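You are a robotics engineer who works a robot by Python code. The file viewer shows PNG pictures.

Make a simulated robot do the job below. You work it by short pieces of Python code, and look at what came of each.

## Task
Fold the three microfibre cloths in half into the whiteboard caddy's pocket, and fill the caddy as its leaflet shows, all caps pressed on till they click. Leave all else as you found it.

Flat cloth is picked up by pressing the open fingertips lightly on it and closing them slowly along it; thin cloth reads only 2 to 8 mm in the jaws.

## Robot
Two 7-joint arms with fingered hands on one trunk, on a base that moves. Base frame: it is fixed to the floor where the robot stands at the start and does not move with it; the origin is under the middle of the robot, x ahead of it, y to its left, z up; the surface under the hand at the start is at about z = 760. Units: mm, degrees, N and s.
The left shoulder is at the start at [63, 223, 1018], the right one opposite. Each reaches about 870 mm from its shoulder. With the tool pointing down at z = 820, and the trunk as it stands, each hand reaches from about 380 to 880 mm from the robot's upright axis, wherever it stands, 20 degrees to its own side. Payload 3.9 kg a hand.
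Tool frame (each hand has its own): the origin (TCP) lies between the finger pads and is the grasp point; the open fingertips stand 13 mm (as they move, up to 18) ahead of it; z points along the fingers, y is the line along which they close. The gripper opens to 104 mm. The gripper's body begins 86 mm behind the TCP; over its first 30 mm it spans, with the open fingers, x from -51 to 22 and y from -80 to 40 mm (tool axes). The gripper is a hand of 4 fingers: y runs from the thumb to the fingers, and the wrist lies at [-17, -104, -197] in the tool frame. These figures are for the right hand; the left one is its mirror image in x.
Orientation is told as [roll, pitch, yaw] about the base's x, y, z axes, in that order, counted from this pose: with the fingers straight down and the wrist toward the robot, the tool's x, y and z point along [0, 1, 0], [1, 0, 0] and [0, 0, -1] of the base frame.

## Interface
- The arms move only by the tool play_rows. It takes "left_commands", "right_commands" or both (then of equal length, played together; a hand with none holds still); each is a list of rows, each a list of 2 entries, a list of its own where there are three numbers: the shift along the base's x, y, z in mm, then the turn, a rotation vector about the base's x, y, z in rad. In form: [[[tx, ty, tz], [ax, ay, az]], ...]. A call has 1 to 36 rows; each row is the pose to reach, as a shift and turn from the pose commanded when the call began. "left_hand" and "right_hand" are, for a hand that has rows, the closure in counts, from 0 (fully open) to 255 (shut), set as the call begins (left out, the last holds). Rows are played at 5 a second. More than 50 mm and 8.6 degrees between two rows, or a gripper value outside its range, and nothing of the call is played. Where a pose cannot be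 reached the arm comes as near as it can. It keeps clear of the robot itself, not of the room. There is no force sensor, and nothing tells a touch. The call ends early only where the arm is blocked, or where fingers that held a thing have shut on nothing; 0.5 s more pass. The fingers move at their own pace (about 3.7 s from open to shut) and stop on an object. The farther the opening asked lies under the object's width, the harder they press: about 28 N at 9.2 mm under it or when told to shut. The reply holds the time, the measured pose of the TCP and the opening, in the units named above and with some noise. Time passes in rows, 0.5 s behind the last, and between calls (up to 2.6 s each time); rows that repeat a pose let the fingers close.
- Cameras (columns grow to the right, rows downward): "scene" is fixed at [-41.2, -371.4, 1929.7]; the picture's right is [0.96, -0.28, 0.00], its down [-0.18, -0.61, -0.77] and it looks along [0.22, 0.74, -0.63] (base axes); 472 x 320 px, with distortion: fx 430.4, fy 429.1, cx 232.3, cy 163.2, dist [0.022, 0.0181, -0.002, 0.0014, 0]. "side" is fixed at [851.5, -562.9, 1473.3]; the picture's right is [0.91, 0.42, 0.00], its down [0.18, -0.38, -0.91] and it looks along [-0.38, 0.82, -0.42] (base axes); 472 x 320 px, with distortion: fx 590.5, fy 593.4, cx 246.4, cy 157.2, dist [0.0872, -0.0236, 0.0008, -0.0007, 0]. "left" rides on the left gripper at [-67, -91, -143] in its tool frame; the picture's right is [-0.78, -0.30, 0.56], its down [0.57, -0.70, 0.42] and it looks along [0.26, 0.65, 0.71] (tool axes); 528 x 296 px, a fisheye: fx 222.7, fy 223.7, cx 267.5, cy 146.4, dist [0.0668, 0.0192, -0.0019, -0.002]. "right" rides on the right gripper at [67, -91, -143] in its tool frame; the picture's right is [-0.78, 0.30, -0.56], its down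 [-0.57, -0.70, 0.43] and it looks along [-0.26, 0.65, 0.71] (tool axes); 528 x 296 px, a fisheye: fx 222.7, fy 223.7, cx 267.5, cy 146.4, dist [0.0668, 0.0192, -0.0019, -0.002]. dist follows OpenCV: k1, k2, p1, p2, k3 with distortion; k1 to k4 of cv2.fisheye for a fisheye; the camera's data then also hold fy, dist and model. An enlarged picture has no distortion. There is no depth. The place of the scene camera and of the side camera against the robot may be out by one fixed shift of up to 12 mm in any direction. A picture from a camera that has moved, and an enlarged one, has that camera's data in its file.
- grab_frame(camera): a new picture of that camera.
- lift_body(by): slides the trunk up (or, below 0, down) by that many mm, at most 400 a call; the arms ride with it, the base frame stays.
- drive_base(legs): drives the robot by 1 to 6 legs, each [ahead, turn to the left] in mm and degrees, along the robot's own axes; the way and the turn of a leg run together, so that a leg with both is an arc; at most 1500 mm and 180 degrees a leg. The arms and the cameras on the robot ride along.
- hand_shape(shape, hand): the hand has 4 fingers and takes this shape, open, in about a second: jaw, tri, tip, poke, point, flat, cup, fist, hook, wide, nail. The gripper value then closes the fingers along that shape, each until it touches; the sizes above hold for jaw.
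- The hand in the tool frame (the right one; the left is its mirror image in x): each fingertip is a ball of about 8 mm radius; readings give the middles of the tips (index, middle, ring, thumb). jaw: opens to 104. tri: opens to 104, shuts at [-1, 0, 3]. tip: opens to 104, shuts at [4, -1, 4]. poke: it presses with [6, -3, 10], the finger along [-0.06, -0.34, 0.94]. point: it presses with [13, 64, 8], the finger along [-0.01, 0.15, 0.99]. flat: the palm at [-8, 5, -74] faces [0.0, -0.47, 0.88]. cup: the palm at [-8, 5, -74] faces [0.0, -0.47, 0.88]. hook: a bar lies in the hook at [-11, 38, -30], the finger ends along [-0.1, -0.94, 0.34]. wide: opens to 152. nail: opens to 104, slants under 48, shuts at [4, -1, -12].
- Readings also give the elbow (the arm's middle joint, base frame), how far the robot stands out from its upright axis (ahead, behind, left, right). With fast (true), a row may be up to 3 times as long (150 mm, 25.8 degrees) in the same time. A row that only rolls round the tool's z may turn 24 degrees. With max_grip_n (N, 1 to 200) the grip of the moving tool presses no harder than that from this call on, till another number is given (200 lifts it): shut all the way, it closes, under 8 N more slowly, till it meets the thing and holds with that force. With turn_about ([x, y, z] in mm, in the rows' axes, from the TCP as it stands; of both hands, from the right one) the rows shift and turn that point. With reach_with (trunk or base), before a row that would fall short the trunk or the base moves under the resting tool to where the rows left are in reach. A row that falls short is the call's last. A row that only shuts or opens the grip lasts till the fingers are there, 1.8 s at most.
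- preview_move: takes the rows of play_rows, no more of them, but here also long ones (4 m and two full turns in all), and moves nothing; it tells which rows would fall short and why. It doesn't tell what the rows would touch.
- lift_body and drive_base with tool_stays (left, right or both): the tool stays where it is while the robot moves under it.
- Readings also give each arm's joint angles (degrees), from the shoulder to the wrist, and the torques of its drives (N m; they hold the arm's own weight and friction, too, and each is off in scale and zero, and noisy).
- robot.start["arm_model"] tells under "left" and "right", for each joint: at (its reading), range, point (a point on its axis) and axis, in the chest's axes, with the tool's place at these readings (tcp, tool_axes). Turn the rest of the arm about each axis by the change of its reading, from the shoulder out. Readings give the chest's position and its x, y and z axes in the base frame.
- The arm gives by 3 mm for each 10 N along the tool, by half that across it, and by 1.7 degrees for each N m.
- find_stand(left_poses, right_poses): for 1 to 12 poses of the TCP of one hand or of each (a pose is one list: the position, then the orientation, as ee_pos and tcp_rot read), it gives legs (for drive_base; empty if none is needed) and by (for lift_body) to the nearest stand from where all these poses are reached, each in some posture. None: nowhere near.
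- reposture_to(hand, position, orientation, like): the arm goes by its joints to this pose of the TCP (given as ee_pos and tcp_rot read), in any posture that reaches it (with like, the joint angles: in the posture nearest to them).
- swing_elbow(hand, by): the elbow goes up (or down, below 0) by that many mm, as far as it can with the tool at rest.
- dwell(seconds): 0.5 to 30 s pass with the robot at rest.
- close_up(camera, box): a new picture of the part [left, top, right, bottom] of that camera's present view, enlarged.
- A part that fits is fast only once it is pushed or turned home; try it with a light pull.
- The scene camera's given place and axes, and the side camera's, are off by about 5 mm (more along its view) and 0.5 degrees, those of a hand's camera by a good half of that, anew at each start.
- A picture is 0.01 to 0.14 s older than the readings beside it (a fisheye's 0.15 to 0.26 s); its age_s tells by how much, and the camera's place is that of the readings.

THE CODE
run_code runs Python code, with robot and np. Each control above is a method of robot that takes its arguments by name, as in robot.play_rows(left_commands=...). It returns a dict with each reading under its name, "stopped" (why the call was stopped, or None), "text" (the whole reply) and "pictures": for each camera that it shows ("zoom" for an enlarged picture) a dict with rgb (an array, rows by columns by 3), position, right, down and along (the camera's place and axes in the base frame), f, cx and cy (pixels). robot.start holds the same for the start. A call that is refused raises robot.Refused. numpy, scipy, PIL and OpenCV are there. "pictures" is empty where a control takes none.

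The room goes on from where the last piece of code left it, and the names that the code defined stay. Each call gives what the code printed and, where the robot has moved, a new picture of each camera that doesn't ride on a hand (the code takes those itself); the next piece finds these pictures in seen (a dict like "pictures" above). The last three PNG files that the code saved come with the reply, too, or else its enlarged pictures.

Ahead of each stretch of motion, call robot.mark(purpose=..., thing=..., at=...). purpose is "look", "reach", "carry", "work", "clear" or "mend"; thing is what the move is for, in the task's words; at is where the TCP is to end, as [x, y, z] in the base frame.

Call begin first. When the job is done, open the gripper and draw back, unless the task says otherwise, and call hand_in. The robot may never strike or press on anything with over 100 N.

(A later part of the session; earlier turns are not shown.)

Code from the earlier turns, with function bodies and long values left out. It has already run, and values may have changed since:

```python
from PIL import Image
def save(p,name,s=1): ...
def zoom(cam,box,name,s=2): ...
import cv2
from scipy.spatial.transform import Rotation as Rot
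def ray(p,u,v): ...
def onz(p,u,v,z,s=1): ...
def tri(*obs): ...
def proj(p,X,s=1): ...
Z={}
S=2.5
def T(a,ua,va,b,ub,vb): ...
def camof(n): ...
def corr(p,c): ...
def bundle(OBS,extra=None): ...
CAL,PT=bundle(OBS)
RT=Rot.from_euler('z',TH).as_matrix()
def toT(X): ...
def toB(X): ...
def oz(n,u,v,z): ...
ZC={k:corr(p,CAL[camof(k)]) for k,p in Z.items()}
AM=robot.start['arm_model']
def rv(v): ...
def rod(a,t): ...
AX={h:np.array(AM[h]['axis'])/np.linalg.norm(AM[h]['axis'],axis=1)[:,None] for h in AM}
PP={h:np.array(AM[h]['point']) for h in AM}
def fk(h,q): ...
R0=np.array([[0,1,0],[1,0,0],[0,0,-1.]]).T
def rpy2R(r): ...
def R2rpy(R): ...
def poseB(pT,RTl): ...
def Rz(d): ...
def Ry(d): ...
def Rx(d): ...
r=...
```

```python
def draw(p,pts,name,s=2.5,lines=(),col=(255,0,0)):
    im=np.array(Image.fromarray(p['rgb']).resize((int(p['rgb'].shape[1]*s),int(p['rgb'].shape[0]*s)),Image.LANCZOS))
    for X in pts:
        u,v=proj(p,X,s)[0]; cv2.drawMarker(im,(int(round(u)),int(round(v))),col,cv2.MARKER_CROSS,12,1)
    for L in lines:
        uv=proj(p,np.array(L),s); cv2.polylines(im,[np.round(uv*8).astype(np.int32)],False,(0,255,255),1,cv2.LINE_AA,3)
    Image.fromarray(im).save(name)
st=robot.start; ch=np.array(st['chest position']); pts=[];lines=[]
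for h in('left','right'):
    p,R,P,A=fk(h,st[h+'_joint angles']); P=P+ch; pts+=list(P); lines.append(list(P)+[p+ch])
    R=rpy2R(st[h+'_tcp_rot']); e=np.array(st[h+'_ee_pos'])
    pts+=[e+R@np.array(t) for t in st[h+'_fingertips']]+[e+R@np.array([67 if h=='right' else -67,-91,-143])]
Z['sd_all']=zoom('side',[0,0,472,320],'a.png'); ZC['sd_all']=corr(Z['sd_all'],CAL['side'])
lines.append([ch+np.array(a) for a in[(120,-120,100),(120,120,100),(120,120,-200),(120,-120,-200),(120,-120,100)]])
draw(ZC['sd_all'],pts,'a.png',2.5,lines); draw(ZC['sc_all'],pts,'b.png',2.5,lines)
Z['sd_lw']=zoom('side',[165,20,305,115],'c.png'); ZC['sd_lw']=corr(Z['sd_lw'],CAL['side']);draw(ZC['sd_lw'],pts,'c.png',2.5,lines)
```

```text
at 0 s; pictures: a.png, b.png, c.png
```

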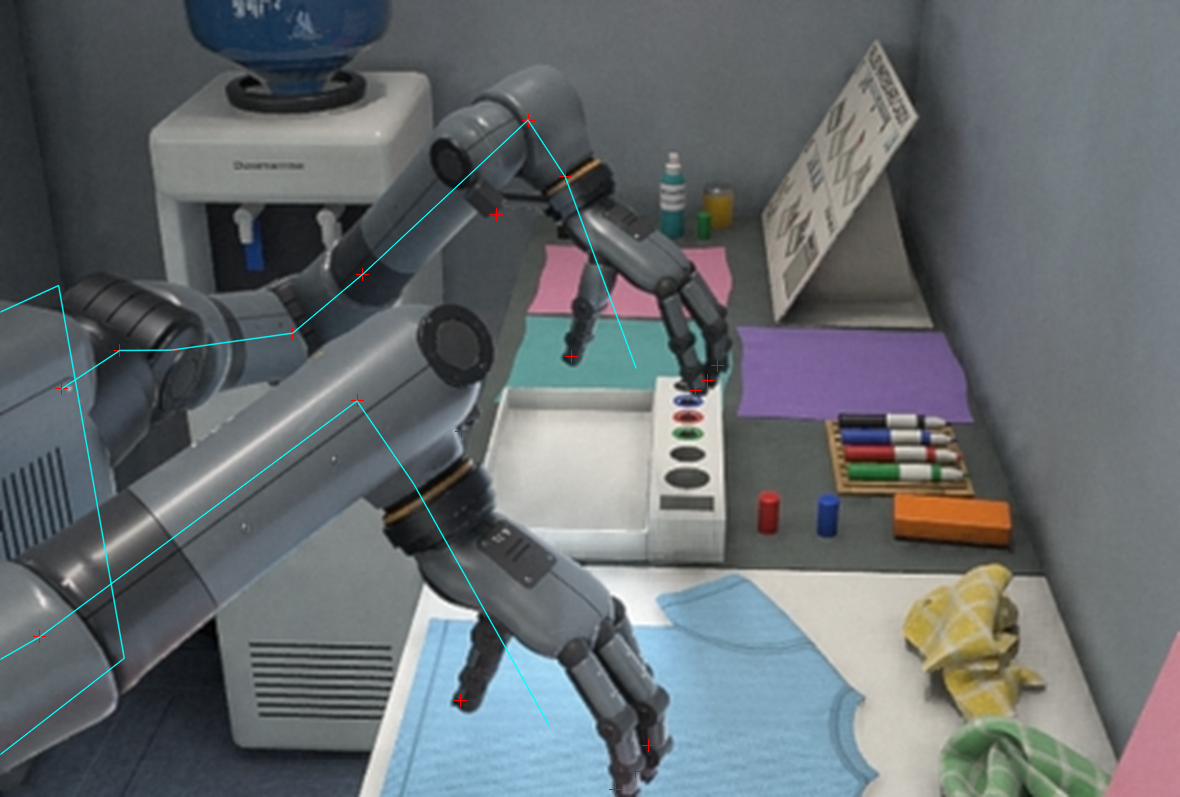

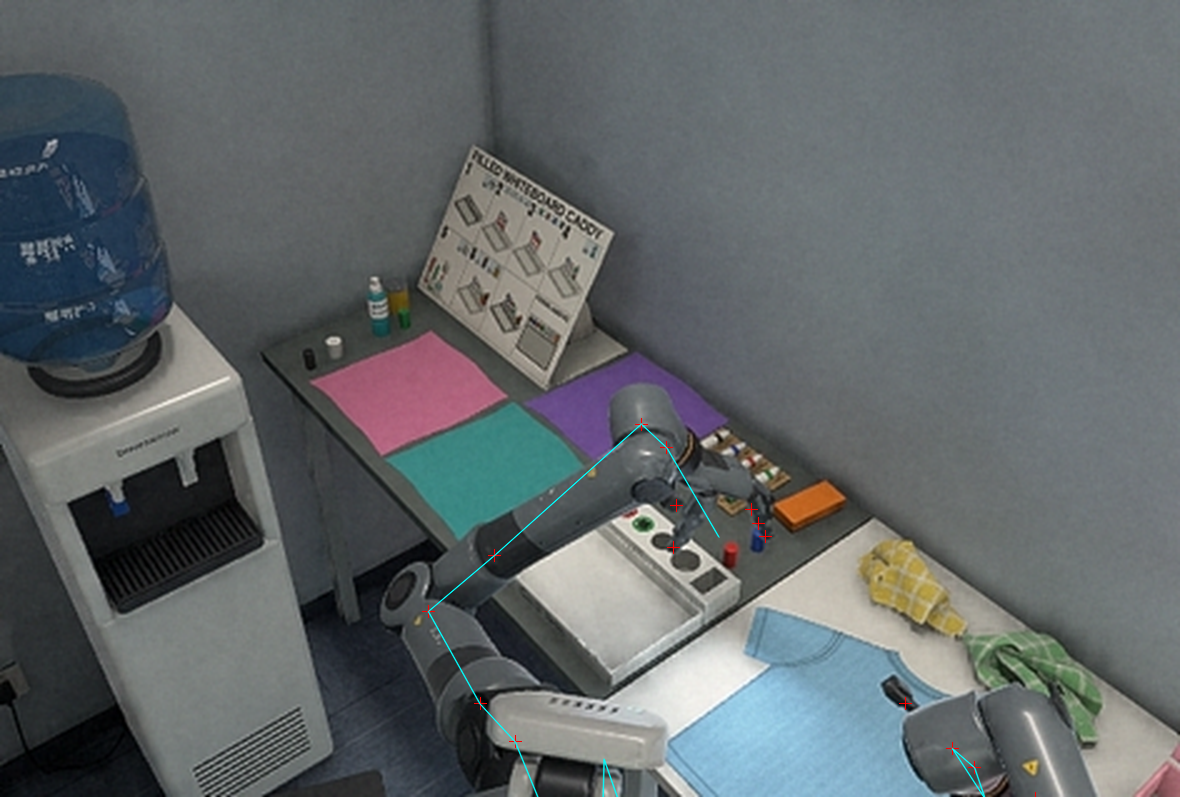

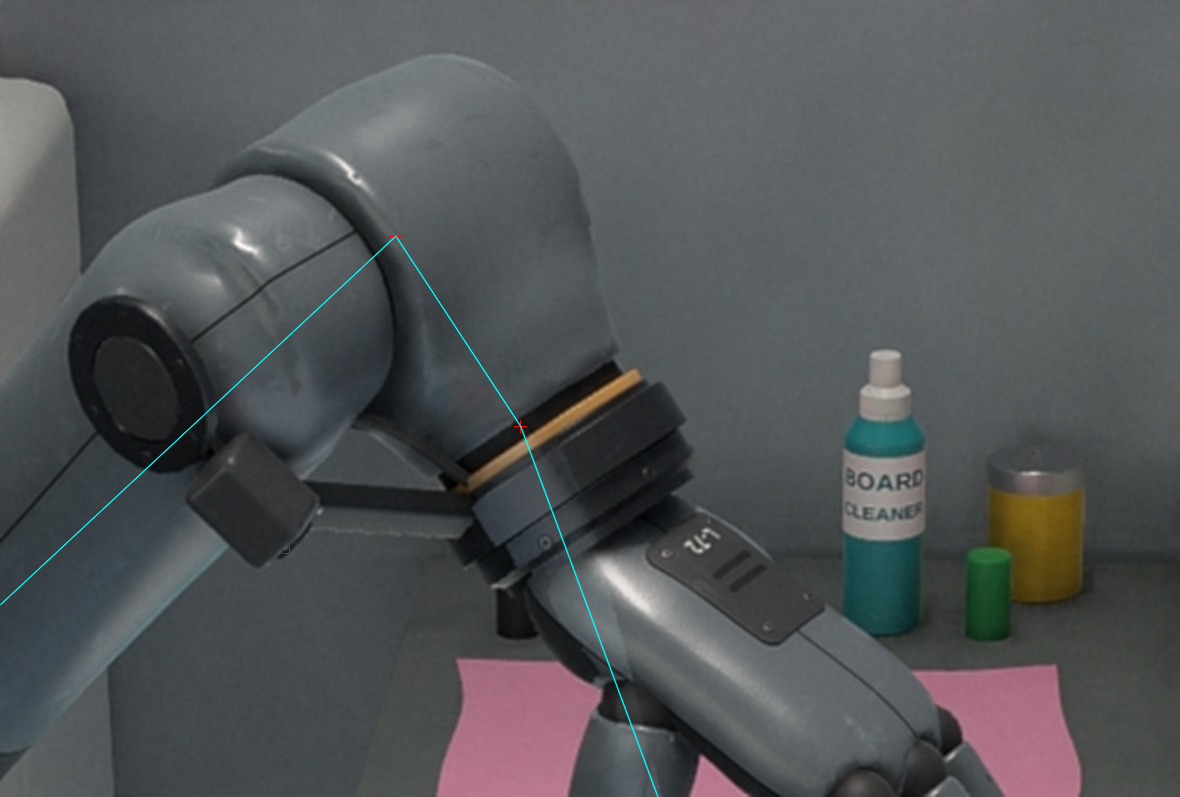

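```python
Z['r_room']=zoom('right',[330,40,528,296],'a.png',2)
Z['l_room']=zoom('left',[440,0,528,200],'b.png',2)
Z['r_room2']=zoom('right',[200,200,420,296],'c.png',2)
ZC.update({k:corr(Z[k],CAL[camof(k)]) for k in('r_room','l_room','r_room2')})
# room corner
o1,d1=ray(ZC['sc_all'],494/S,120/S); o2,d2=ray(ZC['sd_all'],916/S,120/S)
t=np.linalg.solve(np.stack([d1[:2],-d2[:2]],1),(o2-o1)[:2]); print('corner',toT(o1+d1*t[0]),toT(o2+d2*t[1]))
print('pink box',oz('l_shirt',432,155,757),oz('l_shirt',1150,75,757))
print('disp top', toT(tri((ZC['sc_all'],178,305,S),(ZC['sd_all'],430,73,S))[0]),toT(tri((ZC['sc_all'],240,378,S),(ZC['sd_all'],418,132,S))[0]))
print('bottle', toT(tri((ZC['sc_all'],97,362,S),(ZC['sd_all'],297,90,S))[0]))
```

```text
corner [ 906.9 1315.1 1044.5] [ 906.9 1315.1  900.1]
pink box [ 778.1 -206.8  757. ] [ 487.7 -206.4  757. ]
disp top [ 207.8 1189.   985.4] [219.5 996.6 953.1]
bottle [  47.7 1104.6  987.2]
at 0 s; pictures: a.png, b.png, c.png
```

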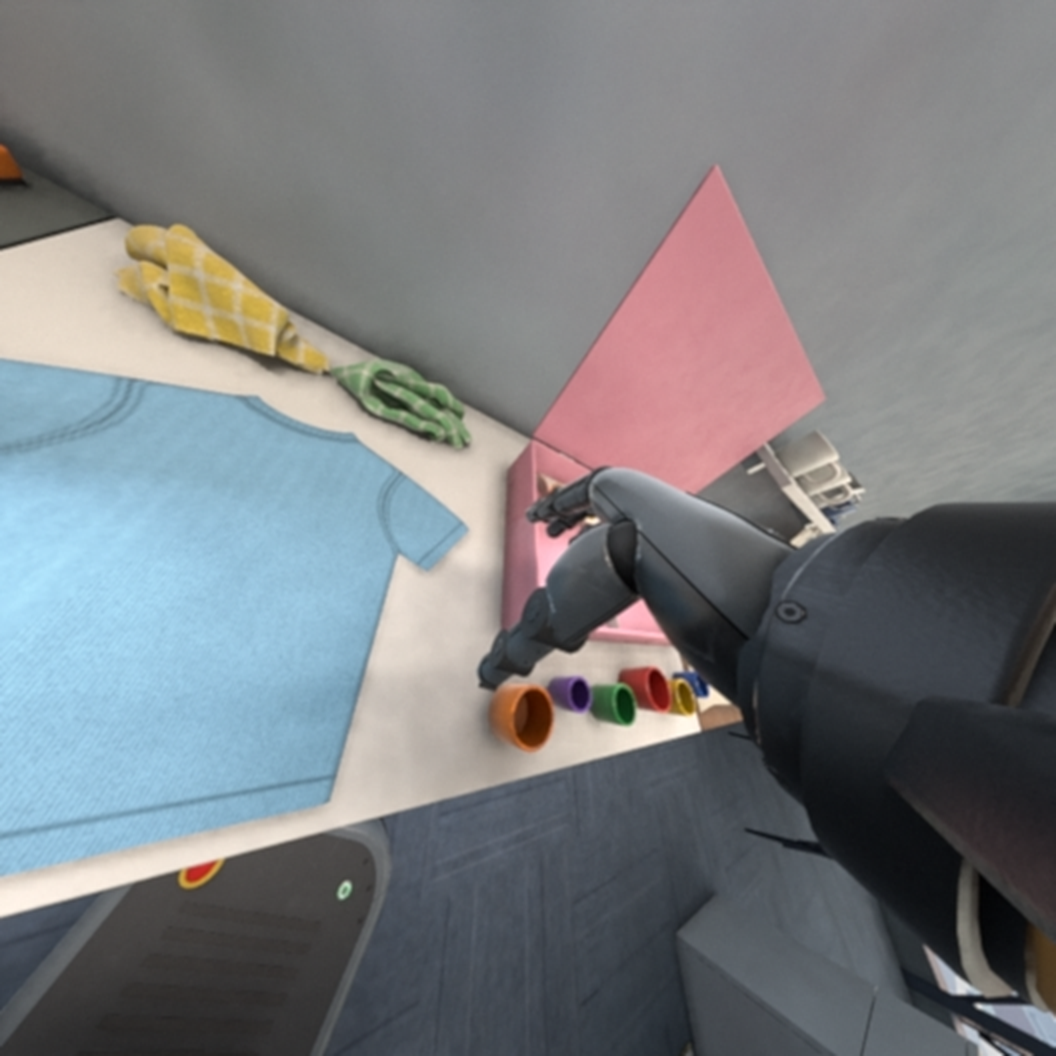

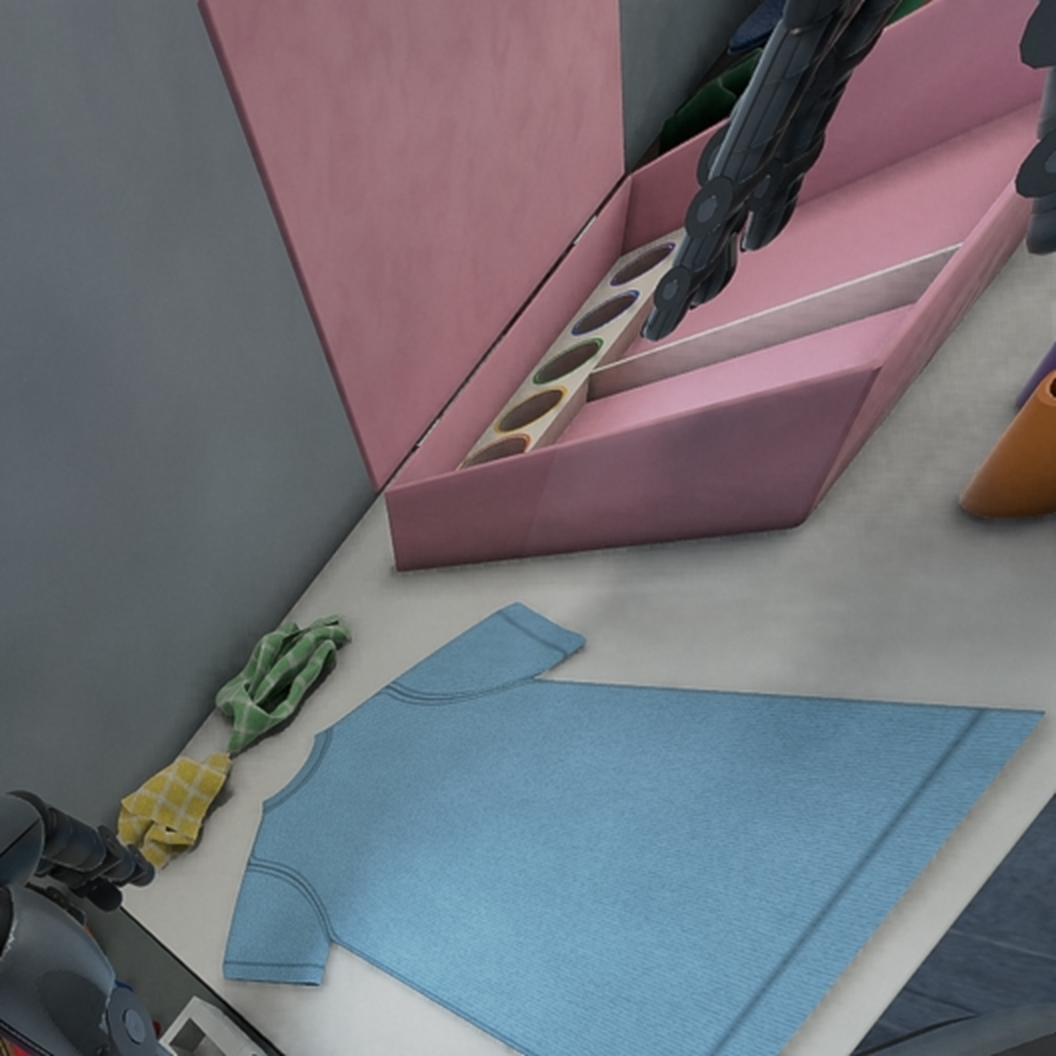

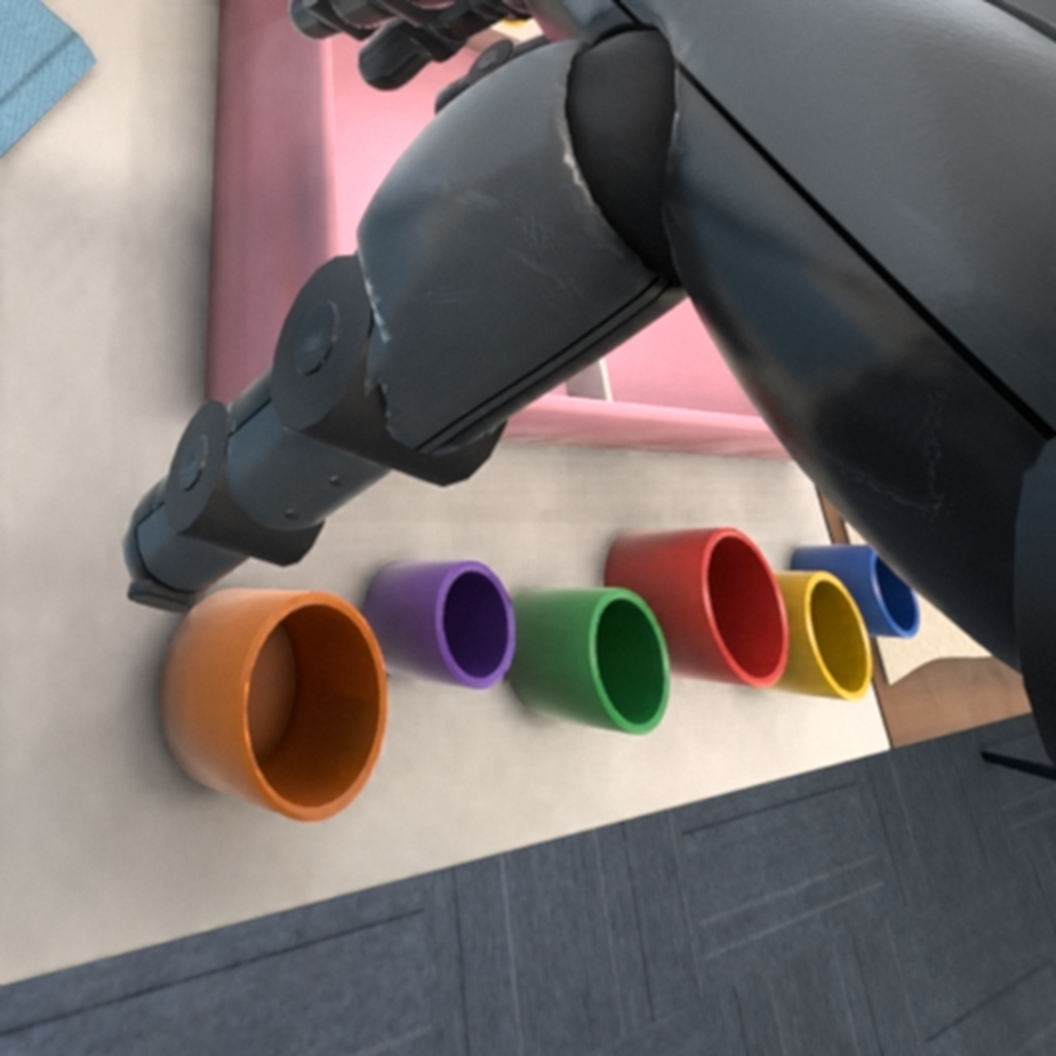

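```python
LIM={h:np.array(AM[h]['range']) for h in AM}
def jac(p,P,A): return np.vstack([np.cross(A,p-P).T/300.,A.T])
def ik(h,q0,p,R,it=60,null=None):
    q=np.array(q0,float); lo,hi=LIM[h].T
    for k in range(it):
        pp,RR,P,A=fk(h,q); e=np.r_[(p-pp)/300.,Rot.from_matrix(R@RR.T).as_rotvec()]
        if np.linalg.norm(e)<3e-4 and (null is None or k>0): break
        n=np.linalg.norm(e); e=e*min(1,0.3/max(n,1e-9))
        J=jac(pp,P,A); W=np.ones(7)
        for _ in range(3):
            Jw=J*W; dq=W*(Jw.T@np.linalg.solve(Jw@Jw.T+1e-4*np.eye(6),e))
            bad=((q+np.degrees(dq)<lo)|(q+np.degrees(dq)>hi))&(W>0)
            if not bad.any(): break
            W[bad]=0
        q=np.clip(q+np.degrees(dq),lo,hi)
    pp,RR,P,A=fk(h,q); return q,np.linalg.norm(p-pp)+5*np.degrees(Rot.from_matrix(R@RR.T).magnitude())
def chestT(stand): # stand=(u,v,heading,chest z) in table frame
    return Rz(stand[2]),np.array([stand[0],stand[1],stand[3]])
def ikT(h,q0,stand,p,R,**k):
    Rc,c=chestT(stand); return ik(h,q0,Rc.T@(np.array(p,float)-c),Rc.T@R,**k)
def spheres(h,q):
    p,R,P,A=fk(h,q); m=1 if h=='right' else -1; cap=-m*A[5]; L=[]
    for t in(0,.35,.7): L.append((P[1]+t*(P[3]-P[1]),62,'up'))
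    L.append((P[3],68,'elbow'))
    for t in(0,.25,.5,.75): L.append((P[4]+t*(P[5]+55*cap-P[4]),48-10*t,'fore'))
    L+= [(P[5]+58*cap,40,'cap'),(P[5],48,'wrist'),(P[5]-22*(P[6]-P[5])/55,42,'wrist'),(P[6],40,'flange')]
    for a,r,n in[((70,-98,-151),17,'cam'),((-16,-45,-120),36,'hand'),((-14,0,-95),36,'hand')]: L.append((p+R@(np.array(a)*[m,1,1]),r,n))
    return np.array([l[0] for l in L]),np.array([l[1] for l in L]),[l[2] for l in L]
def dbox(X,lo,hi):
    d=np.maximum(np.array(lo)-X,X-np.array(hi)); return np.linalg.norm(np.maximum(d,0),axis=1)+np.minimum(d.max(1),0)
def dcyl(X,c,r,z0,z1):
    d=np.stack([np.hypot(X[:,0]-c[0],X[:,1]-c[1])-r,np.maximum(z0-X[:,2],X[:,2]-z1)],1); return np.linalg.norm(np.maximum(d,0),axis=1)+np.minimum(d.max(1),0)
RL=Ry(27); 
def obst(X):
    return {'disp':dbox(X,[-112,955,0],[205,1290,990]),'jug':dcyl(X,(48,1108),140,990,1480),'table':dbox(X,[347,-700,725],[900,1293,757]),
     'wall':905-X[:,0],'lwall':1305-X[:,1],'pocket':dbox(X,[378,315,757],[545,620,786]),'block':dbox(X,[545,314,757],[613,617,802]),
     'leaflet':dbox((X-[691,0,757])@RL,[0,865,0],[120,1297,312])}
def clear(h,q,stand,other=None):
    X,r,n=spheres(h,q); Rc,c=chestT(stand); out=[]
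    d=dbox(X[3:],[-140,-135,-230],[135,135,95])-r[3:]; i=d.argmin(); out.append((d[i],n[i+3]+'-chest'))
    for k,d in obst(X@Rc.T+c).items():
        d=d-r; i=d.argmin(); out.append((d[i],n[i]+'-'+k))
    if other is not None:
        Y,s,m=spheres('left' if h=='right' else 'right',other); D=np.linalg.norm(X[:,None]-Y[None],axis=2)-r[:,None]-s[None]
        i,j=np.unravel_index(D.argmin(),D.shape); out.append((D[i,j],n[i]+'-o'+m[j]))
    return [(round(float(a)),b) for a,b in sorted(out)]
def selfmotion(h,q,step=4):
    # postures reached by swinging the elbow with the tool at rest
    p,R,_,_=fk(h,q); res=[np.array(q)]; lo,hi=LIM[h].T
    for sg in(1,-1):
        qq=np.array(q,float); prev=None
        for k in range(110):
            pp,RR,P,A=fk(h,qq); nv=np.linalg.svd(jac(pp,P,A))[2][-1]
            if prev is None: nv=nv*sg*np.sign(nv[0]+1e-9)
            elif nv@prev<0: nv=-nv
            prev=nv; qn=qq+nv*step
            if (qn<lo).any() or (qn>hi).any(): break
            qq,e=ik(h,qn,p,R,it=5)
            if e>1: break
            res=res+[qq] if sg>0 else [qq]+res
    return res
def elbowT(h,q,stand):
    Rc,c=chestT(stand); return Rc@fk(h,q)[2][3]+c
def slerp(Ra,Rb,t): return rv(t*Rot.from_matrix(Rb@Ra.T).as_rotvec())@Ra
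def simpath(h,q,stand,wps,step=25):
    Rc,c=chestT(stand); p,R,_,_=fk(h,q); p=Rc@p+c; R=Rc@R; out=[]
    for pb,Rb in wps:
        pb=np.array(pb,float); n=int(max(np.linalg.norm(pb-p)/step,np.degrees(Rot.from_matrix(Rb@R.T).magnitude())/6,1)); seg=[]
        for i in range(1,n+1):
            q,e=ikT(h,q,stand,p+(pb-p)*i/n,slerp(R,Rb,i/n),it=15); seg.append((q,e))
        out.append(seg); p,R=pb,Rb
    return out
qL0=np.array(st['left_joint angles']); qR0=np.array(st['right_joint angles'])
stand=(110,670,0,1017)
for h,q in(('left',qL0),('right',qR0)):
    m=1 if h=='left' else -1
    segs=simpath(h,q,stand,[((110+400,670+m*95,950),R0)]); q1=segs[-1][-1][0]; print(h,q1,segs[-1][-1][1])
    for qq in selfmotion(h,q1,6)[::3]: print('  ',qq,elbowT(h,qq,stand),clear(h,qq,stand)[:2])
```

```text
left [-19.5  82.1  50.1 141.8 103.6 -75.3  41.7] 271.4277617302075
   [-62.7  91.2  85.5 140.  112.1 -59.4  36.7] [ 117.4 1170.5 1088.1] [(-117, 'up-jug'), (-3, 'up-disp')]
   [-49.4  90.   74.3 140.4 110.1 -63.2  38.2] [ 125.6 1175.7 1066.4] [(-111, 'up-jug'), (-13, 'up-disp')]
   [-36.3  87.7  63.4 140.9 107.7 -67.6  39.7] [ 136.2 1180.  1041.7] [(-103, 'up-jug'), (-24, 'up-disp')]
   [-23.6  83.8  53.2 141.6 104.8 -73.1  41.2] [ 151.  1182.3 1012.1] [(-86, 'up-jug'), (-46, 'elbow-disp')]
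   [-11.7  78.   44.3 142.3 101.  -80.2  42.7] [ 171.8 1180.5  976.1] [(-82, 'elbow-disp'), (-61, 'up-jug')]
   [ -1.2  70.   37.4 143.   96.5 -89.   43.9] [ 199.8 1171.   935. ] [(-73, 'up-disp'), (-31, 'up-jug')]
   [  7.7  60.5  32.6 143.6  91.3 -99.1  44.5] [ 234.1 1150.9  893.6] [(-66, 'up-disp'), (-3, 'up-jug')]
right [  84.6   78.8  -50.1  133.7  -98.1   90.8 -105.3] 0.02529174494157127
   [  59.1   56.7  -21.4  133.3 -114.   114.2 -113.1] [409.1 254.1 988.4] [(114, 'wrist-chest'), (143, 'elbow-pocket')]
   [  65.9   65.7  -29.3  133.2 -107.3  105.6 -109.2] [ 393.8  235.  1033.5] [(114, 'wrist-chest'), (188, 'up-pocket')]
   [  74.5   73.3  -38.9  133.4 -102.    97.6 -106.7] [ 376.2  224.5 1075.4] [(114, 'wrist-chest'), (210, 'hand-block')]
   [  84.6   78.8  -50.1  133.7  -98.1   90.8 -105.3] [ 359.   220.9 1110.9] [(114, 'wrist-chest'), (210, 'hand-block')]
   [  95.7   82.4  -62.2  134.1  -95.2   85.1 -104.4] [ 343.4  221.6 1139.9] [(114, 'wrist-chest'), (210, 'hand-block')]
   [ 107.2   84.4  -74.7  134.3  -93.    80.1 -104. ] [ 329.4  224.9 1164.3] [(114, 'wrist-chest'), (210, 'hand-block')]
   [ 118.9   85.2  -87.4  134.4  -91.2   75.6 -103.8] [ 316.2  230.1 1186. ] [(114, 'wrist-chest'), (210, 'hand-block')]
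   [ 130.6   84.8 -100.2  134.4  -89.3   71.2 -103.8] [ 302.9  237.2 1206.7] [(114, 'wrist-chest'), (210, 'hand-block')]
   [ 142.2   83.3 -112.8  134.2  -87.2   66.4 -104. ] [ 288.7  246.8 1227.7] [(114, 'wrist-chest'), (210, 'hand-block')]
   [ 153.5   80.4 -125.1  133.8  -84.4   61.  -104.5] [ 272.4  260.2 1250.1] [(114, 'wrist-chest'), (210, 'hand-block')]
   [ 163.9   75.7 -136.7  133.5  -80.5   54.6 -105.7] [ 253.1  279.4 1274.2] [(114, 'wrist-chest'), (210, 'hand-block')]
at 0 s; pictures: none, as the robot has not moved
```

```python
def isect(h,idx):
    A=np.zeros((3,3));b=np.zeros(3)
    for i in idx:
        M=np.eye(3)-np.outer(AX[h][i],AX[h][i]);A+=M;b+=M@PP[h][i]
    X=np.linalg.solve(A,b); return X,[np.linalg.norm(np.cross(X-PP[h][i],AX[h][i])) for i in idx]
SH={h:isect(h,[0,1,2])[0] for h in AM}; WR={h:isect(h,[4,5,6])[0] for h in AM}
print([isect(h,[0,1,2]) for h in AM],[isect(h,[4,5,6]) for h in AM])
def sp1(a,p,q):
    p=p-a*(a@p); q=q-a*(a@q); return np.arctan2(a@np.cross(p,q),p@q)
def three(a1,a2,a3,R):
    q=R@a3; p=a3; c=a1@a2
    al=(c*(a2@p)-a1@q)/(c*c-1); be=(c*(a1@q)-a2@p)/(c*c-1); n=np.cross(a1,a2); g2=(1-al*al-be*be-2*al*be*c)/(n@n)
    if g2<0: return []
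    out=[]
    for s in(1,-1):
        z=al*a1+be*a2+s*np.sqrt(g2)*n; t2=sp1(a2,p,z); t1=sp1(a1,z,q)
        R3=(rod(a1,t1)@rod(a2,t2)).T@R; t3=sp1(a3,a2,R3@a2); out.append(np.degrees([t1,t2,t3]))
    return out
Q4=np.arange(2,144.1,0.5)
def w4(h,q4): return PP[h][3]+rod(AX[h][3],np.radians(q4-AM[h]['at'][3]))@(WR[h]-PP[h][3])
D4={h:np.array([np.linalg.norm(w4(h,x)-SH[h]) for x in Q4]) for h in AM}
print(D4['left'][[0,20,40,60,-1]],Q4[D4['left'].argmax()])
def wrap(a): return (a+180)%360-180
def aik(h,p,R,sws=np.arange(-180,180,10)):
    m=AM[h]; at=np.array(m['at']); Rt=np.array(m['tool_axes']).T; Rg=R@Rt.T
    w=p+Rg@(WR[h]-np.array(m['tcp']))-SH[h]; d=np.linalg.norm(w); k=D4[h].argmax()
    if d>D4[h][k] or d<D4[h][-1]: return []
    q4=np.interp(-d,-D4[h][k:],Q4[k:]); w0=w4(h,q4)-SH[h]; e0=PP[h][3]-SH[h]
    def frame(a,b):
        a=a/np.linalg.norm(a); b=b-a*(a@b); b/=np.linalg.norm(b); return np.stack([a,b,np.cross(a,b)],1)
    F0=frame(w0,e0); F1=frame(w,np.array([0,0,-1.])); out=[]; lo,hi=LIM[h].T; sg=1 if h=='left' else -1
    for sw in sws: # swivel 0: elbow down, 90: outward, 180: up
        Rs=rod(w/d,sg*np.radians(sw))@F1@F0.T
        for s in three(*AX[h][:3],Rs):
            qa=wrap(s+at[:3])
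            if (qa<lo[:3]).any() or (qa>hi[:3]).any(): continue
            for t in three(*AX[h][4:],(Rs@rod(AX[h][3],np.radians(q4-at[3]))).T@Rg):
                q=np.r_[qa,q4,wrap(t+at[4:])]
                if (q>=lo).all() and (q<=hi).all(): out.append((sw,q))
    return out
def aikT(h,stand,p,R,**k):
    Rc,c=chestT(stand); return aik(h,Rc.T@(np.array(p,float)-c),Rc.T@R,**k)
def show(h,stand,p,R,sws=np.arange(-20,200,20),n=2):
    print(h,stand,np.array(p))
    for sw,q in aikT(h,stand,p,R,sws=sws): print('   ',sw,q.round(0),elbowT(h,q,stand).round(0),clear(h,q,stand)[:n])
for stand in[(150,690,0,1150)]:
    show('left',stand,[501,1112,770],R0); show('right',stand,[501,936,770],R0)
    show('left',stand,[762,823,770],R0); show('right',stand,[762,647,770],R0)
    show('left',stand,[415,556,780],R0); show('right',stand,[415,380,780],R0)
```

```text
, 'hand-leaflet'), (127, 'hand-table')]
    80 [  73.   -4.  -86.   81. -147.   89.  -75.] [ 487.  576. 1054.] [(55, 'hand-table'), (84, 'wrist-chest')]
    100 [ 88.  -5. -95.  81.  49. -81. 114.] [ 497.  600. 1120.] [(124, 'hand-leaflet'), (136, 'hand-table')]
    100 [  88.   -5.  -95.   81. -131.   81.  -66.] [ 497.  600. 1120.] [(68, 'hand-table'), (82, 'wrist-chest')]
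    120 [ 104.   -7. -102.   81.   64.  -72.  120.] [ 485.  631. 1182.] [(132, 'elbow-chest'), (135, 'hand-leaflet')]
    120 [ 104.   -7. -102.   81. -116.   72.  -60.] [ 485.  631. 1182.] [(79, 'hand-table'), (79, 'wrist-chest')]
    140 [ 119.  -12. -109.   81.   78.  -62.  125.] [ 451.  665. 1234.] [(98, 'elbow-chest'), (147, 'hand-leaflet')]
    140 [ 119.  -12. -109.   81. -102.   62.  -55.] [ 451.  665. 1234.] [(74, 'wrist-chest'), (87, 'hand-table')]
    160 [ 135.  -18. -115.   81.   94.  -50.  127.] [ 401.  700. 1268.] [(50, 'elbow-chest'), (150, 'hand-table')]
    160 [ 135.  -18. -115.   81.  -86.   50.  -53.] [ 401.  700. 1268.] [(50, 'elbow-chest'), (91, 'hand-table')]
left (150, 690, 0, 1150) [762 823 770]
    -20 [ 17. -18.   5.  97. -17. -74.  -2.] [324. 822. 892.] [(-33, 'hand-leaflet'), (-21, 'elbow-chest')]
    0 [ 17.  -2.  -8.  97.  -7. -77.  13.] [334. 891. 882.] [(-38, 'hand-leaflet'), (23, 'elbow-chest')]
    20 [ 21.  12. -20.  97.   3. -78.  28.] [356. 957. 894.] [(-29, 'hand-leaflet'), (40, 'up-disp')]
    40 [ 28.  26. -33.  97.  13. -76.  43.] [ 385. 1012.  928.] [(-12, 'hand-leaflet'), (53, 'up-disp')]
    60 [ 38.  38. -49.  97.  23. -71.  57.] [ 419. 1050.  979.] [(6, 'hand-leaflet'), (67, 'up-jug')]
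    60 [  38.   38.  -49.   97. -157.   71. -123.] [ 419. 1050.  979.] [(53, 'hand-table'), (67, 'up-jug')]
    80 [ 52.  46. -68.  97.  31. -64.  71.] [ 454. 1066. 1043.] [(22, 'hand-leaflet'), (71, 'up-jug')]
    80 [  52.   46.  -68.   97. -149.   64. -109.] [ 454. 1066. 1043.] [(44, 'hand-table'), (65, 'hand-leaflet')]
    100 [ 69.  49. -90.  97.  38. -56.  85.] [ 484. 1057. 1112.] [(37, 'hand-leaflet'), (73, 'hand-wall')]
    100 [  69.   49.  -90.   97. -142.   56.  -95.] [ 484. 1057. 1112.] [(38, 'hand-table'), (51, 'hand-leaflet')]
    120 [  87.   46. -111.   97.   42.  -47.  100.] [ 506. 1025. 1178.] [(49, 'hand-leaflet'), (74, 'hand-wall')]
    120 [  87.   46. -111.   97. -138.   47.  -80.] [ 506. 1025. 1178.] [(34, 'hand-leaflet'), (36, 'hand-table')]
    140 [ 101.   38. -131.   97.   44.  -36.  116.] [ 516.  975. 1231.] [(59, 'hand-leaflet'), (77, 'up-jug')]
    140 [ 101.   38. -131.   97. -136.   36.  -64.] [ 516.  975. 1231.] [(13, 'hand-leaflet'), (37, 'hand-table')]
    160 [ 112.   27. -146.   97.   39.  -27.  137.] [ 516.  911. 1266.] [(69, 'hand-leaflet'), (77, 'up-jug')]
    160 [ 112.   27. -146.   97. -141.   27.  -43.] [ 516.  911. 1266.] [(-11, 'hand-leaflet'), (45, 'hand-table')]
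right (150, 690, 0, 1150) [762 647 770]
    -20 [ 22. -20.   5.  81. -23. -64.   5.] [342. 572. 905.] [(-9, 'elbow-chest'), (52, 'hand-table')]
    0 [ 23.  -6.  -8.  81. -11. -68.  17.] [358. 509. 895.] [(22, 'elbow-chest'), (43, 'elbow-pocket')]
    20 [ 27.   8. -21.  81.   1. -70.  29.] [384. 449. 907.] [(52, 'hand-wall'), (53, 'elbow-pocket')]
    40 [ 34.  21. -34.  81.  13. -69.  41.] [415. 399. 939.] [(38, 'hand-wall'), (84, 'fore-block')]
    60 [ 44.  31. -50.  81.  25. -66.  53.] [448. 366. 988.] [(26, 'hand-wall'), (105, 'hand-table')]
    60 [  44.   31.  -50.   81. -155.   66. -127.] [448. 366. 988.] [(46, 'hand-table'), (85, 'flange-block')]
    80 [ 58.  38. -68.  81.  36. -60.  64.] [ 480.  353. 1049.] [(16, 'hand-wall'), (119, 'hand-table')]
    80 [  58.   38.  -68.   81. -144.   60. -116.] [ 480.  353. 1049.] [(52, 'hand-table'), (90, 'flange-block')]
    100 [ 73.  41. -87.  81.  46. -53.  75.] [ 505.  362. 1115.] [(10, 'hand-wall'), (132, 'hand-table')]
    100 [  73.   41.  -87.   81. -134.   53. -105.] [ 505.  362. 1115.] [(61, 'hand-table'), (95, 'hand-block')]
    120 [  89.   39. -107.   81.   56.  -44.   85.] [ 520.  392. 1178.] [(8, 'hand-wall'), (142, 'hand-table')]
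    120 [  89.   39. -107.   81. -124.   44.  -95.] [ 520.  392. 1178.] [(69, 'hand-table'), (99, 'hand-block')]
    140 [ 102.   32. -125.   81.   65.  -35.   95.] [ 523.  440. 1229.] [(10, 'hand-wall'), (138, 'cam-leaflet')]
    140 [ 102.   32. -125.   81. -115.   35.  -85.] [ 523.  440. 1229.] [(75, 'hand-table'), (101, 'hand-block')]
    160 [ 112.   21. -141.   81.   74.  -24.  104.] [ 516.  499. 1262.] [(15, 'hand-wall'), (123, 'cam-leaflet')]
    160 [ 112.   21. -141.   81. -106.   24.  -76.] [ 516.  499. 1262.] [(78, 'hand-table'), (102, 'hand-block')]
left (150, 690, 0, 1150) [415 556 780]
    -20 [-17.  -8. -74. 114. -50. -94.  51.] [151. 841. 876.] [(-73, 'fore-chest'), (31, 'up-disp')]
    -20 [ -17.   -8.  -74.  114.  130.   94. -129.] [151. 841. 876.] [(-70, 'fore-chest'), (31, 'up-disp')]
    0 [   1.   -4.  -77.  114.  -37. -105.   63.] [234. 866. 863.] [(-45, 'fore-chest'), (17, 'up-disp')]
    0 [   1.   -4.  -77.  114.  143.  105. -117.] [234. 866. 863.] [(-49, 'fore-chest'), (17, 'up-disp')]
    20 [  19.   -0.  -81.  114.  -20. -113.   78.] [320. 878. 878.] [(-21, 'cap-chest'), (39, 'up-disp')]
    20 [  19.   -0.  -81.  114.  160.  113. -102.] [320. 878. 878.] [(-38, 'wrist-chest'), (39, 'up-disp')]
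    60 [  55.    3.  -92.  114.   18. -113.  113.] [459. 859. 979.] [(-25, 'cap-chest'), (71, 'up-jug')]
    60 [  55.    3.  -92.  114. -162.  113.  -67.] [459. 859. 979.] [(-76, 'wrist-chest'), (39, 'hand-pocket')]
    80 [  73.    1.  -97.  114.   35. -106.  129.] [ 497.  830. 1053.] [(-26, 'cap-chest'), (75, 'up-jug')]
    80 [  73.    1.  -97.  114. -145.  106.  -51.] [ 497.  830. 1053.] [(-82, 'wrist-chest'), (40, 'hand-pocket')]
    100 [  91.   -1. -102.  114.   49.  -95.  141.] [ 505.  793. 1132.] [(-26, 'cap-chest'), (76, 'up-jug')]
    100 [  91.   -1. -102.  114. -131.   95.  -39.] [ 505.  793. 1132.] [(-73, 'wrist-chest'), (42, 'hand-pocket')]
    120 [ 109.   -5. -106.  114.   60.  -82.  151.] [ 484.  751. 1206.] [(-24, 'cap-chest'), (77, 'up-jug')]
    120 [ 109.   -5. -106.  114. -120.   82.  -29.] [ 484.  751. 1206.] [(-65, 'wrist-chest'), (46, 'hand-pocket')]
    140 [ 127.  -10. -108.  114.   70.  -67.  158.] [ 436.  710. 1267.] [(-22, 'cap-chest'), (76, 'up-jug')]
    140 [ 127.  -10. -108.  114. -110.   67.  -22.] [ 436.  710. 1267.] [(-57, 'wrist-chest'), (49, 'hand-pocket')]
    160 [ 146.  -16. -108.  114.   79.  -51.  163.] [ 367.  675. 1307.] [(-19, 'cap-chest'), (74, 'up-jug')]
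    160 [ 146.  -16. -108.  114. -101.   51.  -17.] [ 367.  675. 1307.] [(-50, 'wrist-chest'), (54, 'hand-pocket')]
    180 [ 166.  -21. -107.  114.   88.  -35.  165.] [ 283.  649. 1322.] [(-37, 'fore-chest'), (70, 'up-jug')]
    180 [ 166.  -21. -107.  114.  -92.   35.  -15.] [ 283.  649. 1322.] [(-46, 'wrist-chest'), (57, 'hand-pocket')]
right (150, 690, 0, 1150) [415 380 780]
    20 [-48.  -9.  24. 144.  37. -70. -36.] [ 27. 524. 933.] [(-37, 'elbow-chest'), (31, 'hand-pocket')]
    20 [ -48.   -9.   24.  144. -143.   70.  144.] [ 27. 524. 933.] [(-37, 'elbow-chest'), (64, 'hand-pocket')]
    40 [-54.  10.  20. 144.  40. -60. -20.] [-15. 440. 968.] [(48, 'hand-pocket'), (49, 'elbow-chest')]
    40 [ -54.   10.   20.  144. -140.   60.  160.] [-15. 440. 968.] [(49, 'elbow-chest'), (61, 'hand-pocket')]
    60 [-60.  29.  18. 144.  40. -50.  -3.] [ -27.  357. 1020.] [(63, 'hand-pocket'), (80, 'hand-table')]
    80 [-65.  48.  18. 144.  35. -40.  18.] [  -8.  283. 1084.] [(76, 'hand-pocket'), (97, 'hand-table')]
    80 [ -65.   48.   18.  144. -145.   40. -162.] [  -8.  283. 1084.] [(45, 'hand-pocket'), (67, 'cam-chest')]
    140 [ 25. 116. -85. 144. -15. -32. 112.] [ 224.  195. 1254.] [(73, 'hand-block'), (81, 'hand-pocket')]
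    160 [-40. 129. -23. 144. -27. -39. 140.] [ 290.  225. 1289.] [(71, 'hand-pocket'), (82, 'hand-block')]
    160 [-40. 129. -23. 144. 153.  39. -40.] [ 290.  225. 1289.] [(26, 'hand-pocket'), (52, 'hand-table')]
at 0 s; pictures: none, as the robot has not moved
```

```python
print([isect(h,[0,1,2]) for h in AM],[isect(h,[4,5,6]) for h in AM],[isect(h,[5,6]) for h in AM],[isect(h,[4,5]) for h in AM])
for h in AM: print(np.round([AX[h][i]@AX[h][i+1] for i in range(6)],3).tolist())
p,R,P,A=fk('left',np.zeros(7)); print(P,A,p)
```

```text
[(array([ 65.8, 217.3,   8.2]), [np.float64(11.87594558818819), np.float64(9.196719667241059), np.float64(4.32806019132014)]), (array([  80.6, -215. ,   19.8]), [np.float64(10.71588478664229), np.float64(10.026860671030349), np.float64(2.171463639303212)])] [(array([272.2, 460.5, 133.7]), [np.float64(30.77516821088236), np.float64(0.04093747366269396), np.float64(30.77518925434866)]), (array([433. ,  34.1, 123.6]), [np.float64(30.789990221435495), np.float64(0.012503339379160828), np.float64(30.78998809073386)])] [(array([278.6, 490.2, 138.7]), [np.float64(0.03869910296952081), np.float64(0.038699102969573435)]), (array([409.3,  41.8, 105.6]), [np.float64(0.00028468672521599926), np.float64(0.00028468672523529015)])] [(array([265.8, 430.8, 128.7]), [np.float64(0.014344591055343131), np.float64(0.014344591055343444)]), (array([456.8,  26.3, 141.6]), [np.float64(0.012000566919993582), np.float64(0.012000566919985106)])]
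[-0.0, 0.0, 0.0, 0.0, 0.0, -0.0]
[-0.0, 0.0, 0.0, 0.0, 0.0, 0.0]
[[  69.9  153.4    0.1]
 [  69.8  222.9    0.1]
 [  69.9  222.9  -86.7]
 [  99.8  222.9 -289.1]
 [  70.1  222.9 -398.2]
 [  70.   284.5 -630. ]
 [  70.   284.5 -685. ]] [[ 0.  -1.  -0.3]
 [ 1.   0.   0. ]
 [-0.  -0.   1. ]
 [ 0.  -1.  -0. ]
 [-0.  -0.   1. ]
 [ 0.  -1.  -0. ]
 [ 0.  -0.   1. ]] [  35.2  267.7 -849.8]
at 0 s; pictures: none, as the robot has not moved
```

```python
def sols(h,stand,p,R,fam=None,sws=np.arange(-20,200,20)):
    Rc,c=chestT(stand); pc=Rc.T@(np.array(p,float)-c); Rr=Rc.T@R
    m=AM[h]; at=np.array(m['at']); Rt=np.array(m['tool_axes']).T; Rg=Rr@Rt.T
    W7=PP[h][5]; w=pc+Rg@(W7-np.array(m['tcp']))-SH[h]; d=np.linalg.norm(w)
    Dd=np.array([np.linalg.norm(w4(h,x)-SH[h]) for x in Q4[::4]]); k=Dd.argmax(); q4=np.interp(-d,-Dd[k:],Q4[::4][k:]); q4=np.clip(q4,30,135)
    w0=w4(h,q4)-SH[h]; e0=PP[h][3]-SH[h]
    def frame(a,b):
        a=a/np.linalg.norm(a); b=b-a*(a@b); b/=np.linalg.norm(b); return np.stack([a,b,np.cross(a,b)],1)
    F0=frame(w0,e0); F1=frame(w,np.array([0,0,-1.])); out=[]; lo,hi=LIM[h].T; sg=1 if h=='left' else -1
    for sw in sws:
        Rs=rod(w/d,sg*np.radians(sw))@F1@F0.T
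        for s in three(*AX[h][:3],Rs):
            qa=wrap(s+at[:3])
            if (qa<lo[:3]-15).any() or (qa>hi[:3]+15).any(): continue
            for t in three(*AX[h][4:],(Rs@rod(AX[h][3],np.radians(q4-at[3]))).T@Rg):
                q=np.r_[qa,q4,wrap(t+at[4:])]
                if fam and np.sign(q[5])!=fam: continue
                if (q<lo-25).any() or (q>hi+25).any(): continue
                q,e=ik(h,np.clip(q,lo,hi),pc,Rr,it=25)
                if e<1: out.append((sw,q))
    return out
def margin(h,q): return float(np.minimum(q-LIM[h][:,0],LIM[h][:,1]-q).min())
def show(h,stand,p,R,fam=None,sws=np.arange(0,200,30),n=2):
    print(h,stand,np.array(p))
    for sw,q in sols(h,stand,p,R,fam,sws): print('   ',sw,q.round(0),'m%d'%margin(h,q),elbowT(h,q,stand).round(0),clear(h,q,stand)[:n])
for stand in[(110,680,0,1200)]:
    show('left',stand,[501,1112,770],R0,-1); show('right',stand,[501,936,770],R0,1)
    show('left',stand,[762,823,770],R0,-1); show('right',stand,[762,647,770],R0,1)
    show('left',stand,[415,556,780],R0,-1); show('right',stand,[415,380,780],R0,1)
```

```text
left (110, 680, 0, 1200) [ 501 1112  770]
    0 [ -6. -11.  37. 119.  18. -80. -40.] m11 [176. 864. 912.] [(8, 'elbow-chest'), (13, 'fore-disp')]
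    30 [-22.  11.  19. 120.  29. -67. -17.] m23 [ 89. 966. 930.] [(-79, 'elbow-disp'), (-28, 'up-jug')]
    60 [-32.  36.   7. 121.  35. -52.   4.] m23 [  52. 1070.  996.] [(-105, 'up-jug'), (-68, 'fore-disp')]
    90 [-36.  61.  -3. 120.  32. -35.  29.] m24 [  67. 1147. 1085.] [(-163, 'elbow-jug'), (-22, 'fore-disp')]
    120 [-35.  87. -19. 115.   7. -18.  75.] m28 [ 130. 1189. 1182.] [(-109, 'up-jug'), (28, 'fore-disp')]
    120 [154. 125. 146. 105. -27. -11. 112.] m0 [ 167. 1181. 1219.] [(-75, 'up-jug'), (52, 'fore-disp')]
    150 [  76.  102. -140.  106.  -63.  -14.  164.] m7 [ 241. 1181. 1267.] [(-21, 'up-jug'), (54, 'fore-lwall')]
right (110, 680, 0, 1200) [501 936 770]
    0 [  18.  -22.  -51.   75.  149.   82. -121.] m0 [267. 594. 957.] [(-43, 'elbow-chest'), (72, 'hand-table')]
    30 [  31.  -17.  -58.   72.  163.   86. -111.] m0 [321. 578. 973.] [(8, 'elbow-chest'), (72, 'hand-table')]
    60 [  60.  -12.  -77.   66. -163.   84.  -89.] m1 [ 408.  584. 1052.] [(72, 'hand-table'), (95, 'elbow-chest')]
    90 [  78.  -13.  -92.   62. -140.   77.  -77.] m9 [ 429.  611. 1116.] [(72, 'hand-table'), (116, 'elbow-chest')]
    120 [  95.  -18. -107.   58. -117.   66.  -68.] m4 [ 420.  649. 1176.] [(72, 'hand-table'), (107, 'elbow-chest')]
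    150 [ 107.  -23. -118.   57. -101.   57.  -66.] m0 [ 399.  675. 1207.] [(72, 'hand-table'), (86, 'elbow-chest')]
    180 [ 107.  -23. -118.   57. -101.   57.  -66.] m0 [ 399.  675. 1207.] [(72, 'hand-table'), (86, 'elbow-chest')]
left (110, 680, 0, 1200) [762 823 770]
    0 [ 22.  -6.  -5.  76. -12. -61.  15.] m16 [312. 860. 942.] [(-8, 'hand-leaflet'), (17, 'elbow-chest')]
    30 [ 24.  14. -27.  80.   4. -62.  34.] m37 [328. 950. 951.] [(-8, 'hand-leaflet'), (29, 'up-disp')]
    60 [ 33.  33. -50.  83.  17. -58.  55.] m55 [ 363. 1023. 1002.] [(-8, 'hand-leaflet'), (49, 'up-jug')]
    90 [ 51.  46. -79.  86.  27. -49.  77.] m58 [ 409. 1056. 1084.] [(-8, 'hand-leaflet'), (53, 'up-jug')]
    120 [  73.   47. -111.   87.   31.  -38.  100.] m36 [ 450. 1038. 1168.] [(-8, 'hand-leaflet'), (57, 'up-jug')]
    150 [  90.   39. -137.   85.   27.  -26.  125.] m10 [ 477.  987. 1227.] [(-8, 'hand-leaflet'), (59, 'up-jug')]
right (110, 680, 0, 1200) [762 647 770]
    30 [  40.   20.  -37.   69. -164.   61. -139.] m0 [ 399.  403. 1007.] [(72, 'hand-table'), (101, 'hand-block')]
    60 [  49.   26.  -51.   67. -154.   58. -130.] m10 [ 425.  387. 1044.] [(72, 'hand-table'), (101, 'hand-block')]
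    90 [  66.   31.  -79.   65. -137.   50. -115.] m26 [ 463.  388. 1115.] [(72, 'hand-table'), (101, 'hand-block')]
    120 [  83.   28. -107.   62. -120.   39. -102.] m39 [ 486.  425. 1181.] [(72, 'hand-table'), (101, 'hand-block')]
    150 [  96.   18. -133.   61. -101.   26.  -94.] m14 [ 490.  482. 1226.] [(72, 'hand-table'), (101, 'hand-block')]
    180 [ 102.   11. -147.   60.  -87.   18.  -93.] m0 [ 485.  519. 1241.] [(72, 'hand-table'), (101, 'hand-block')]
left (110, 680, 0, 1200) [415 556 780]
    0 [ -3.   1. -75. 102. -38. -89.  71.] m24 [171. 881. 910.] [(-6, 'cap-chest'), (6, 'up-disp')]
    30 [ 20.   9. -87. 106. -17. -99.  91.] m16 [287. 915. 929.] [(-6, 'cap-chest'), (9, 'up-disp')]
    60 [  46.   12. -101.  111.    6. -101.  114.] m14 [396. 910. 997.] [(-6, 'cap-chest'), (52, 'up-jug')]
    90 [  72.    9. -113.  115.   27.  -93.  137.] m21 [ 465.  862. 1100.] [(-2, 'cap-chest'), (53, 'hand-pocket')]
    120 [  98.   -0. -121.  117.   44.  -78.  156.] m16 [ 468.  783. 1210.] [(7, 'cap-chest'), (53, 'hand-pocket')]
    150 [ 123.  -13. -125.  117.   55.  -58.  172.] m0 [ 404.  699. 1291.] [(10, 'wrist-chest'), (53, 'hand-pocket')]
    180 [ 119.  -11. -125.  117.   54.  -61.  169.] m2 [ 418.  711. 1282.] [(10, 'wrist-chest'), (53, 'hand-pocket')]
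right (110, 680, 0, 1200) [415 380 780]
    0 [ -42.  -21.   25.  133. -148.   65.  131.] m2 [ 28. 561. 971.] [(-69, 'elbow-chest'), (53, 'hand-pocket')]
    30 [ -47.    9.   17.  132. -143.   55.  157.] m12 [-27. 428. 990.] [(49, 'elbow-chest'), (53, 'hand-pocket')]
    60 [ -49.   40.   10.  132. -145.   44. -172.] m0 [ -16.  288. 1056.] [(53, 'hand-pocket'), (82, 'hand-table')]
    90 [ -47.   73.    3.  134. -155.   38. -132.] m8 [  67.  190. 1151.] [(53, 'hand-pocket'), (82, 'hand-table')]
at 0 s; pictures: none, as the robot has not moved
```

```python
import time,itertools
def best(h,stand,p,R,fam,sws=np.arange(0,181,30),skip=('hand-table','hand-pocket','hand-block','hand-leaflet'),mm=8):
    b=(-999,None,None)
    for sw,q in sols(h,stand,p,R,fam,sws):
        if margin(h,q)<mm: continue
        c=[x for x in clear(h,q,stand) if x[1] not in skip][0]
        if c[0]>b[0]: b=(c[0],c[1],q)
    return b
t0=time.time(); res=[]
for u,v,hd,z in itertools.product((100,150,190),(600,650,700),(0,15,30),(1100,1200,1300)):
    s=(u,v,hd,z); a=best('left',s,[501,1112,770],R0,-1)
    if a[0]<10: continue
    b=best('right',s,[501,936,770],R0,1)
    res.append((min(a[0],b[0]),s,a,b))
res.sort(key=lambda x:-x[0])
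for r in res[:25]: print(r[0],r[1],r[2][:2],None if r[2][2] is None else r[2][2].round(0),r[3][:2],None if r[3][2] is None else r[3][2].round(0))
print(time.time()-t0)
```

```text
37 (190, 600, 15, 1100) (37, 'elbow-disp') [  4.  -1.  35. 124.  25. -99. -39.] (132, 'elbow-chest') [  87.  -10.  -83.   69. -132.   94.  -68.]
31 (150, 600, 15, 1200) (31, 'fore-disp') [  3.  -3.  31. 107.  22. -82. -44.] (113, 'elbow-chest') [  78.  -14.  -91.   54. -137.   81.  -71.]
27 (150, 650, 0, 1100) (27, 'up-disp') [ -1.  -7.  46. 132.  23. -99. -38.] (120, 'elbow-chest') [  88.  -14.  -82.   69. -134.   88.  -76.]
24 (190, 600, 30, 1200) (24, 'fore-disp') [  5.  -2.  15. 104.  22. -81. -42.] (140, 'wrist-disp') [  75.    1.  -92.   72. -136.   90.  -56.]
23 (190, 600, 30, 1300) (23, 'fore-disp') [  5.  -3.  16.  88.  24. -66. -50.] (112, 'elbow-chest') [  80.  -15. -119.   49. -115.   69.  -50.]
18 (150, 600, 15, 1100) (18, 'elbow-disp') [  7.   1.  31. 118.  23. -96. -36.] (140, 'wrist-disp') [  86.   -7.  -82.   67. -133.   91.  -72.]
16 (190, 700, 0, 1200) (16, 'up-jug') [-13. 111. -56. 117. -61. -21. 157.] (60, 'wrist-chest') [  78.  -13.  -96.   75. -140.   85.  -65.]
14 (190, 650, 15, 1100) (14, 'up-disp') [ -2.  -6.  26. 131.  21. -98. -35.] (101, 'wrist-chest') [  85.   -1.  -84.   84. -132.   97.  -63.]
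13 (190, 600, 30, 1100) (13, 'elbow-disp') [ 10.   0.  15. 115.  22. -95. -35.] (140, 'wrist-disp') [  83.    8.  -83.   83. -130.   99.  -58.]
12 (150, 650, 15, 1200) (12, 'fore-disp') [ -3.  -7.  23. 114.  19. -80. -39.] (131, 'wrist-chest') [  76.   -4.  -92.   71. -139.   85.  -65.]
10 (100, 600, 15, 1200) (10, 'fore-disp') [  8.   0.  27. 100.  20. -79. -40.] (119, 'elbow-chest') [  77.  -12.  -89.   49. -138.   77.  -76.]
10 (150, 650, 15, 1300) (10, 'fore-disp') [ -4.  -7.  25.  98.  21. -65. -47.] (99, 'elbow-chest') [  67.  -14. -101.   51. -143.   73.  -65.]
10 (190, 650, 15, 1200) (10, 'elbow-chest') [ -7. -10.  26. 119.  20. -82. -44.] (101, 'wrist-chest') [  77.   -7.  -94.   73. -138.   88.  -60.]
-999 (100, 600, 0, 1100) (116, 'cap-lwall') [  91.   14.  126.  105.  -48.  -83. -110.] (-999, None) None
-999 (100, 600, 0, 1200) (39, 'fore-disp') [  4.  -1.  48. 107.  23. -83. -46.] (-999, None) None
-999 (100, 600, 0, 1300) (38, 'fore-disp') [  4.  -2.  50.  91.  25. -69. -54.] (-999, None) None
-999 (100, 650, 0, 1200) (21, 'fore-disp') [ -1.  -7.  41. 114.  20. -81. -41.] (-999, None) None
-999 (100, 650, 0, 1300) (19, 'fore-disp') [ -1.  -8.  43.  99.  22. -66. -49.] (-999, None) None
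-999 (150, 600, 0, 1100) (38, 'elbow-table') [   4.    0.   53.  124.   26. -101.  -42.] (-999, None) None
-999 (150, 600, 0, 1200) (36, 'elbow-chest') [  1.  -5.  54. 113.  25. -86. -51.] (-999, None) None
-999 (150, 600, 0, 1300) (34, 'elbow-chest') [  1.  -6.  55.  97.  27. -72. -59.] (-999, None) None
-999 (150, 600, 15, 1300) (30, 'fore-disp') [  3.  -3.  32.  91.  24. -68. -52.] (-999, None) None
-999 (150, 700, 0, 1300) (22, 'up-jug') [  37.   88. -111.   97.  -61.  -25.  161.] (-999, None) None
-999 (190, 600, 0, 1100) (90, 'cap-lwall') [ 144.   78.  138.  107.  -99.  -33. -142.] (-999, None) None
-999 (190, 600, 0, 1200) (25, 'elbow-chest') [ -0.  -8.  59. 117.  27. -90. -55.] (-999, None) None
1.8726823329925537
at 0 s; pictures: none, as the robot has not moved
```

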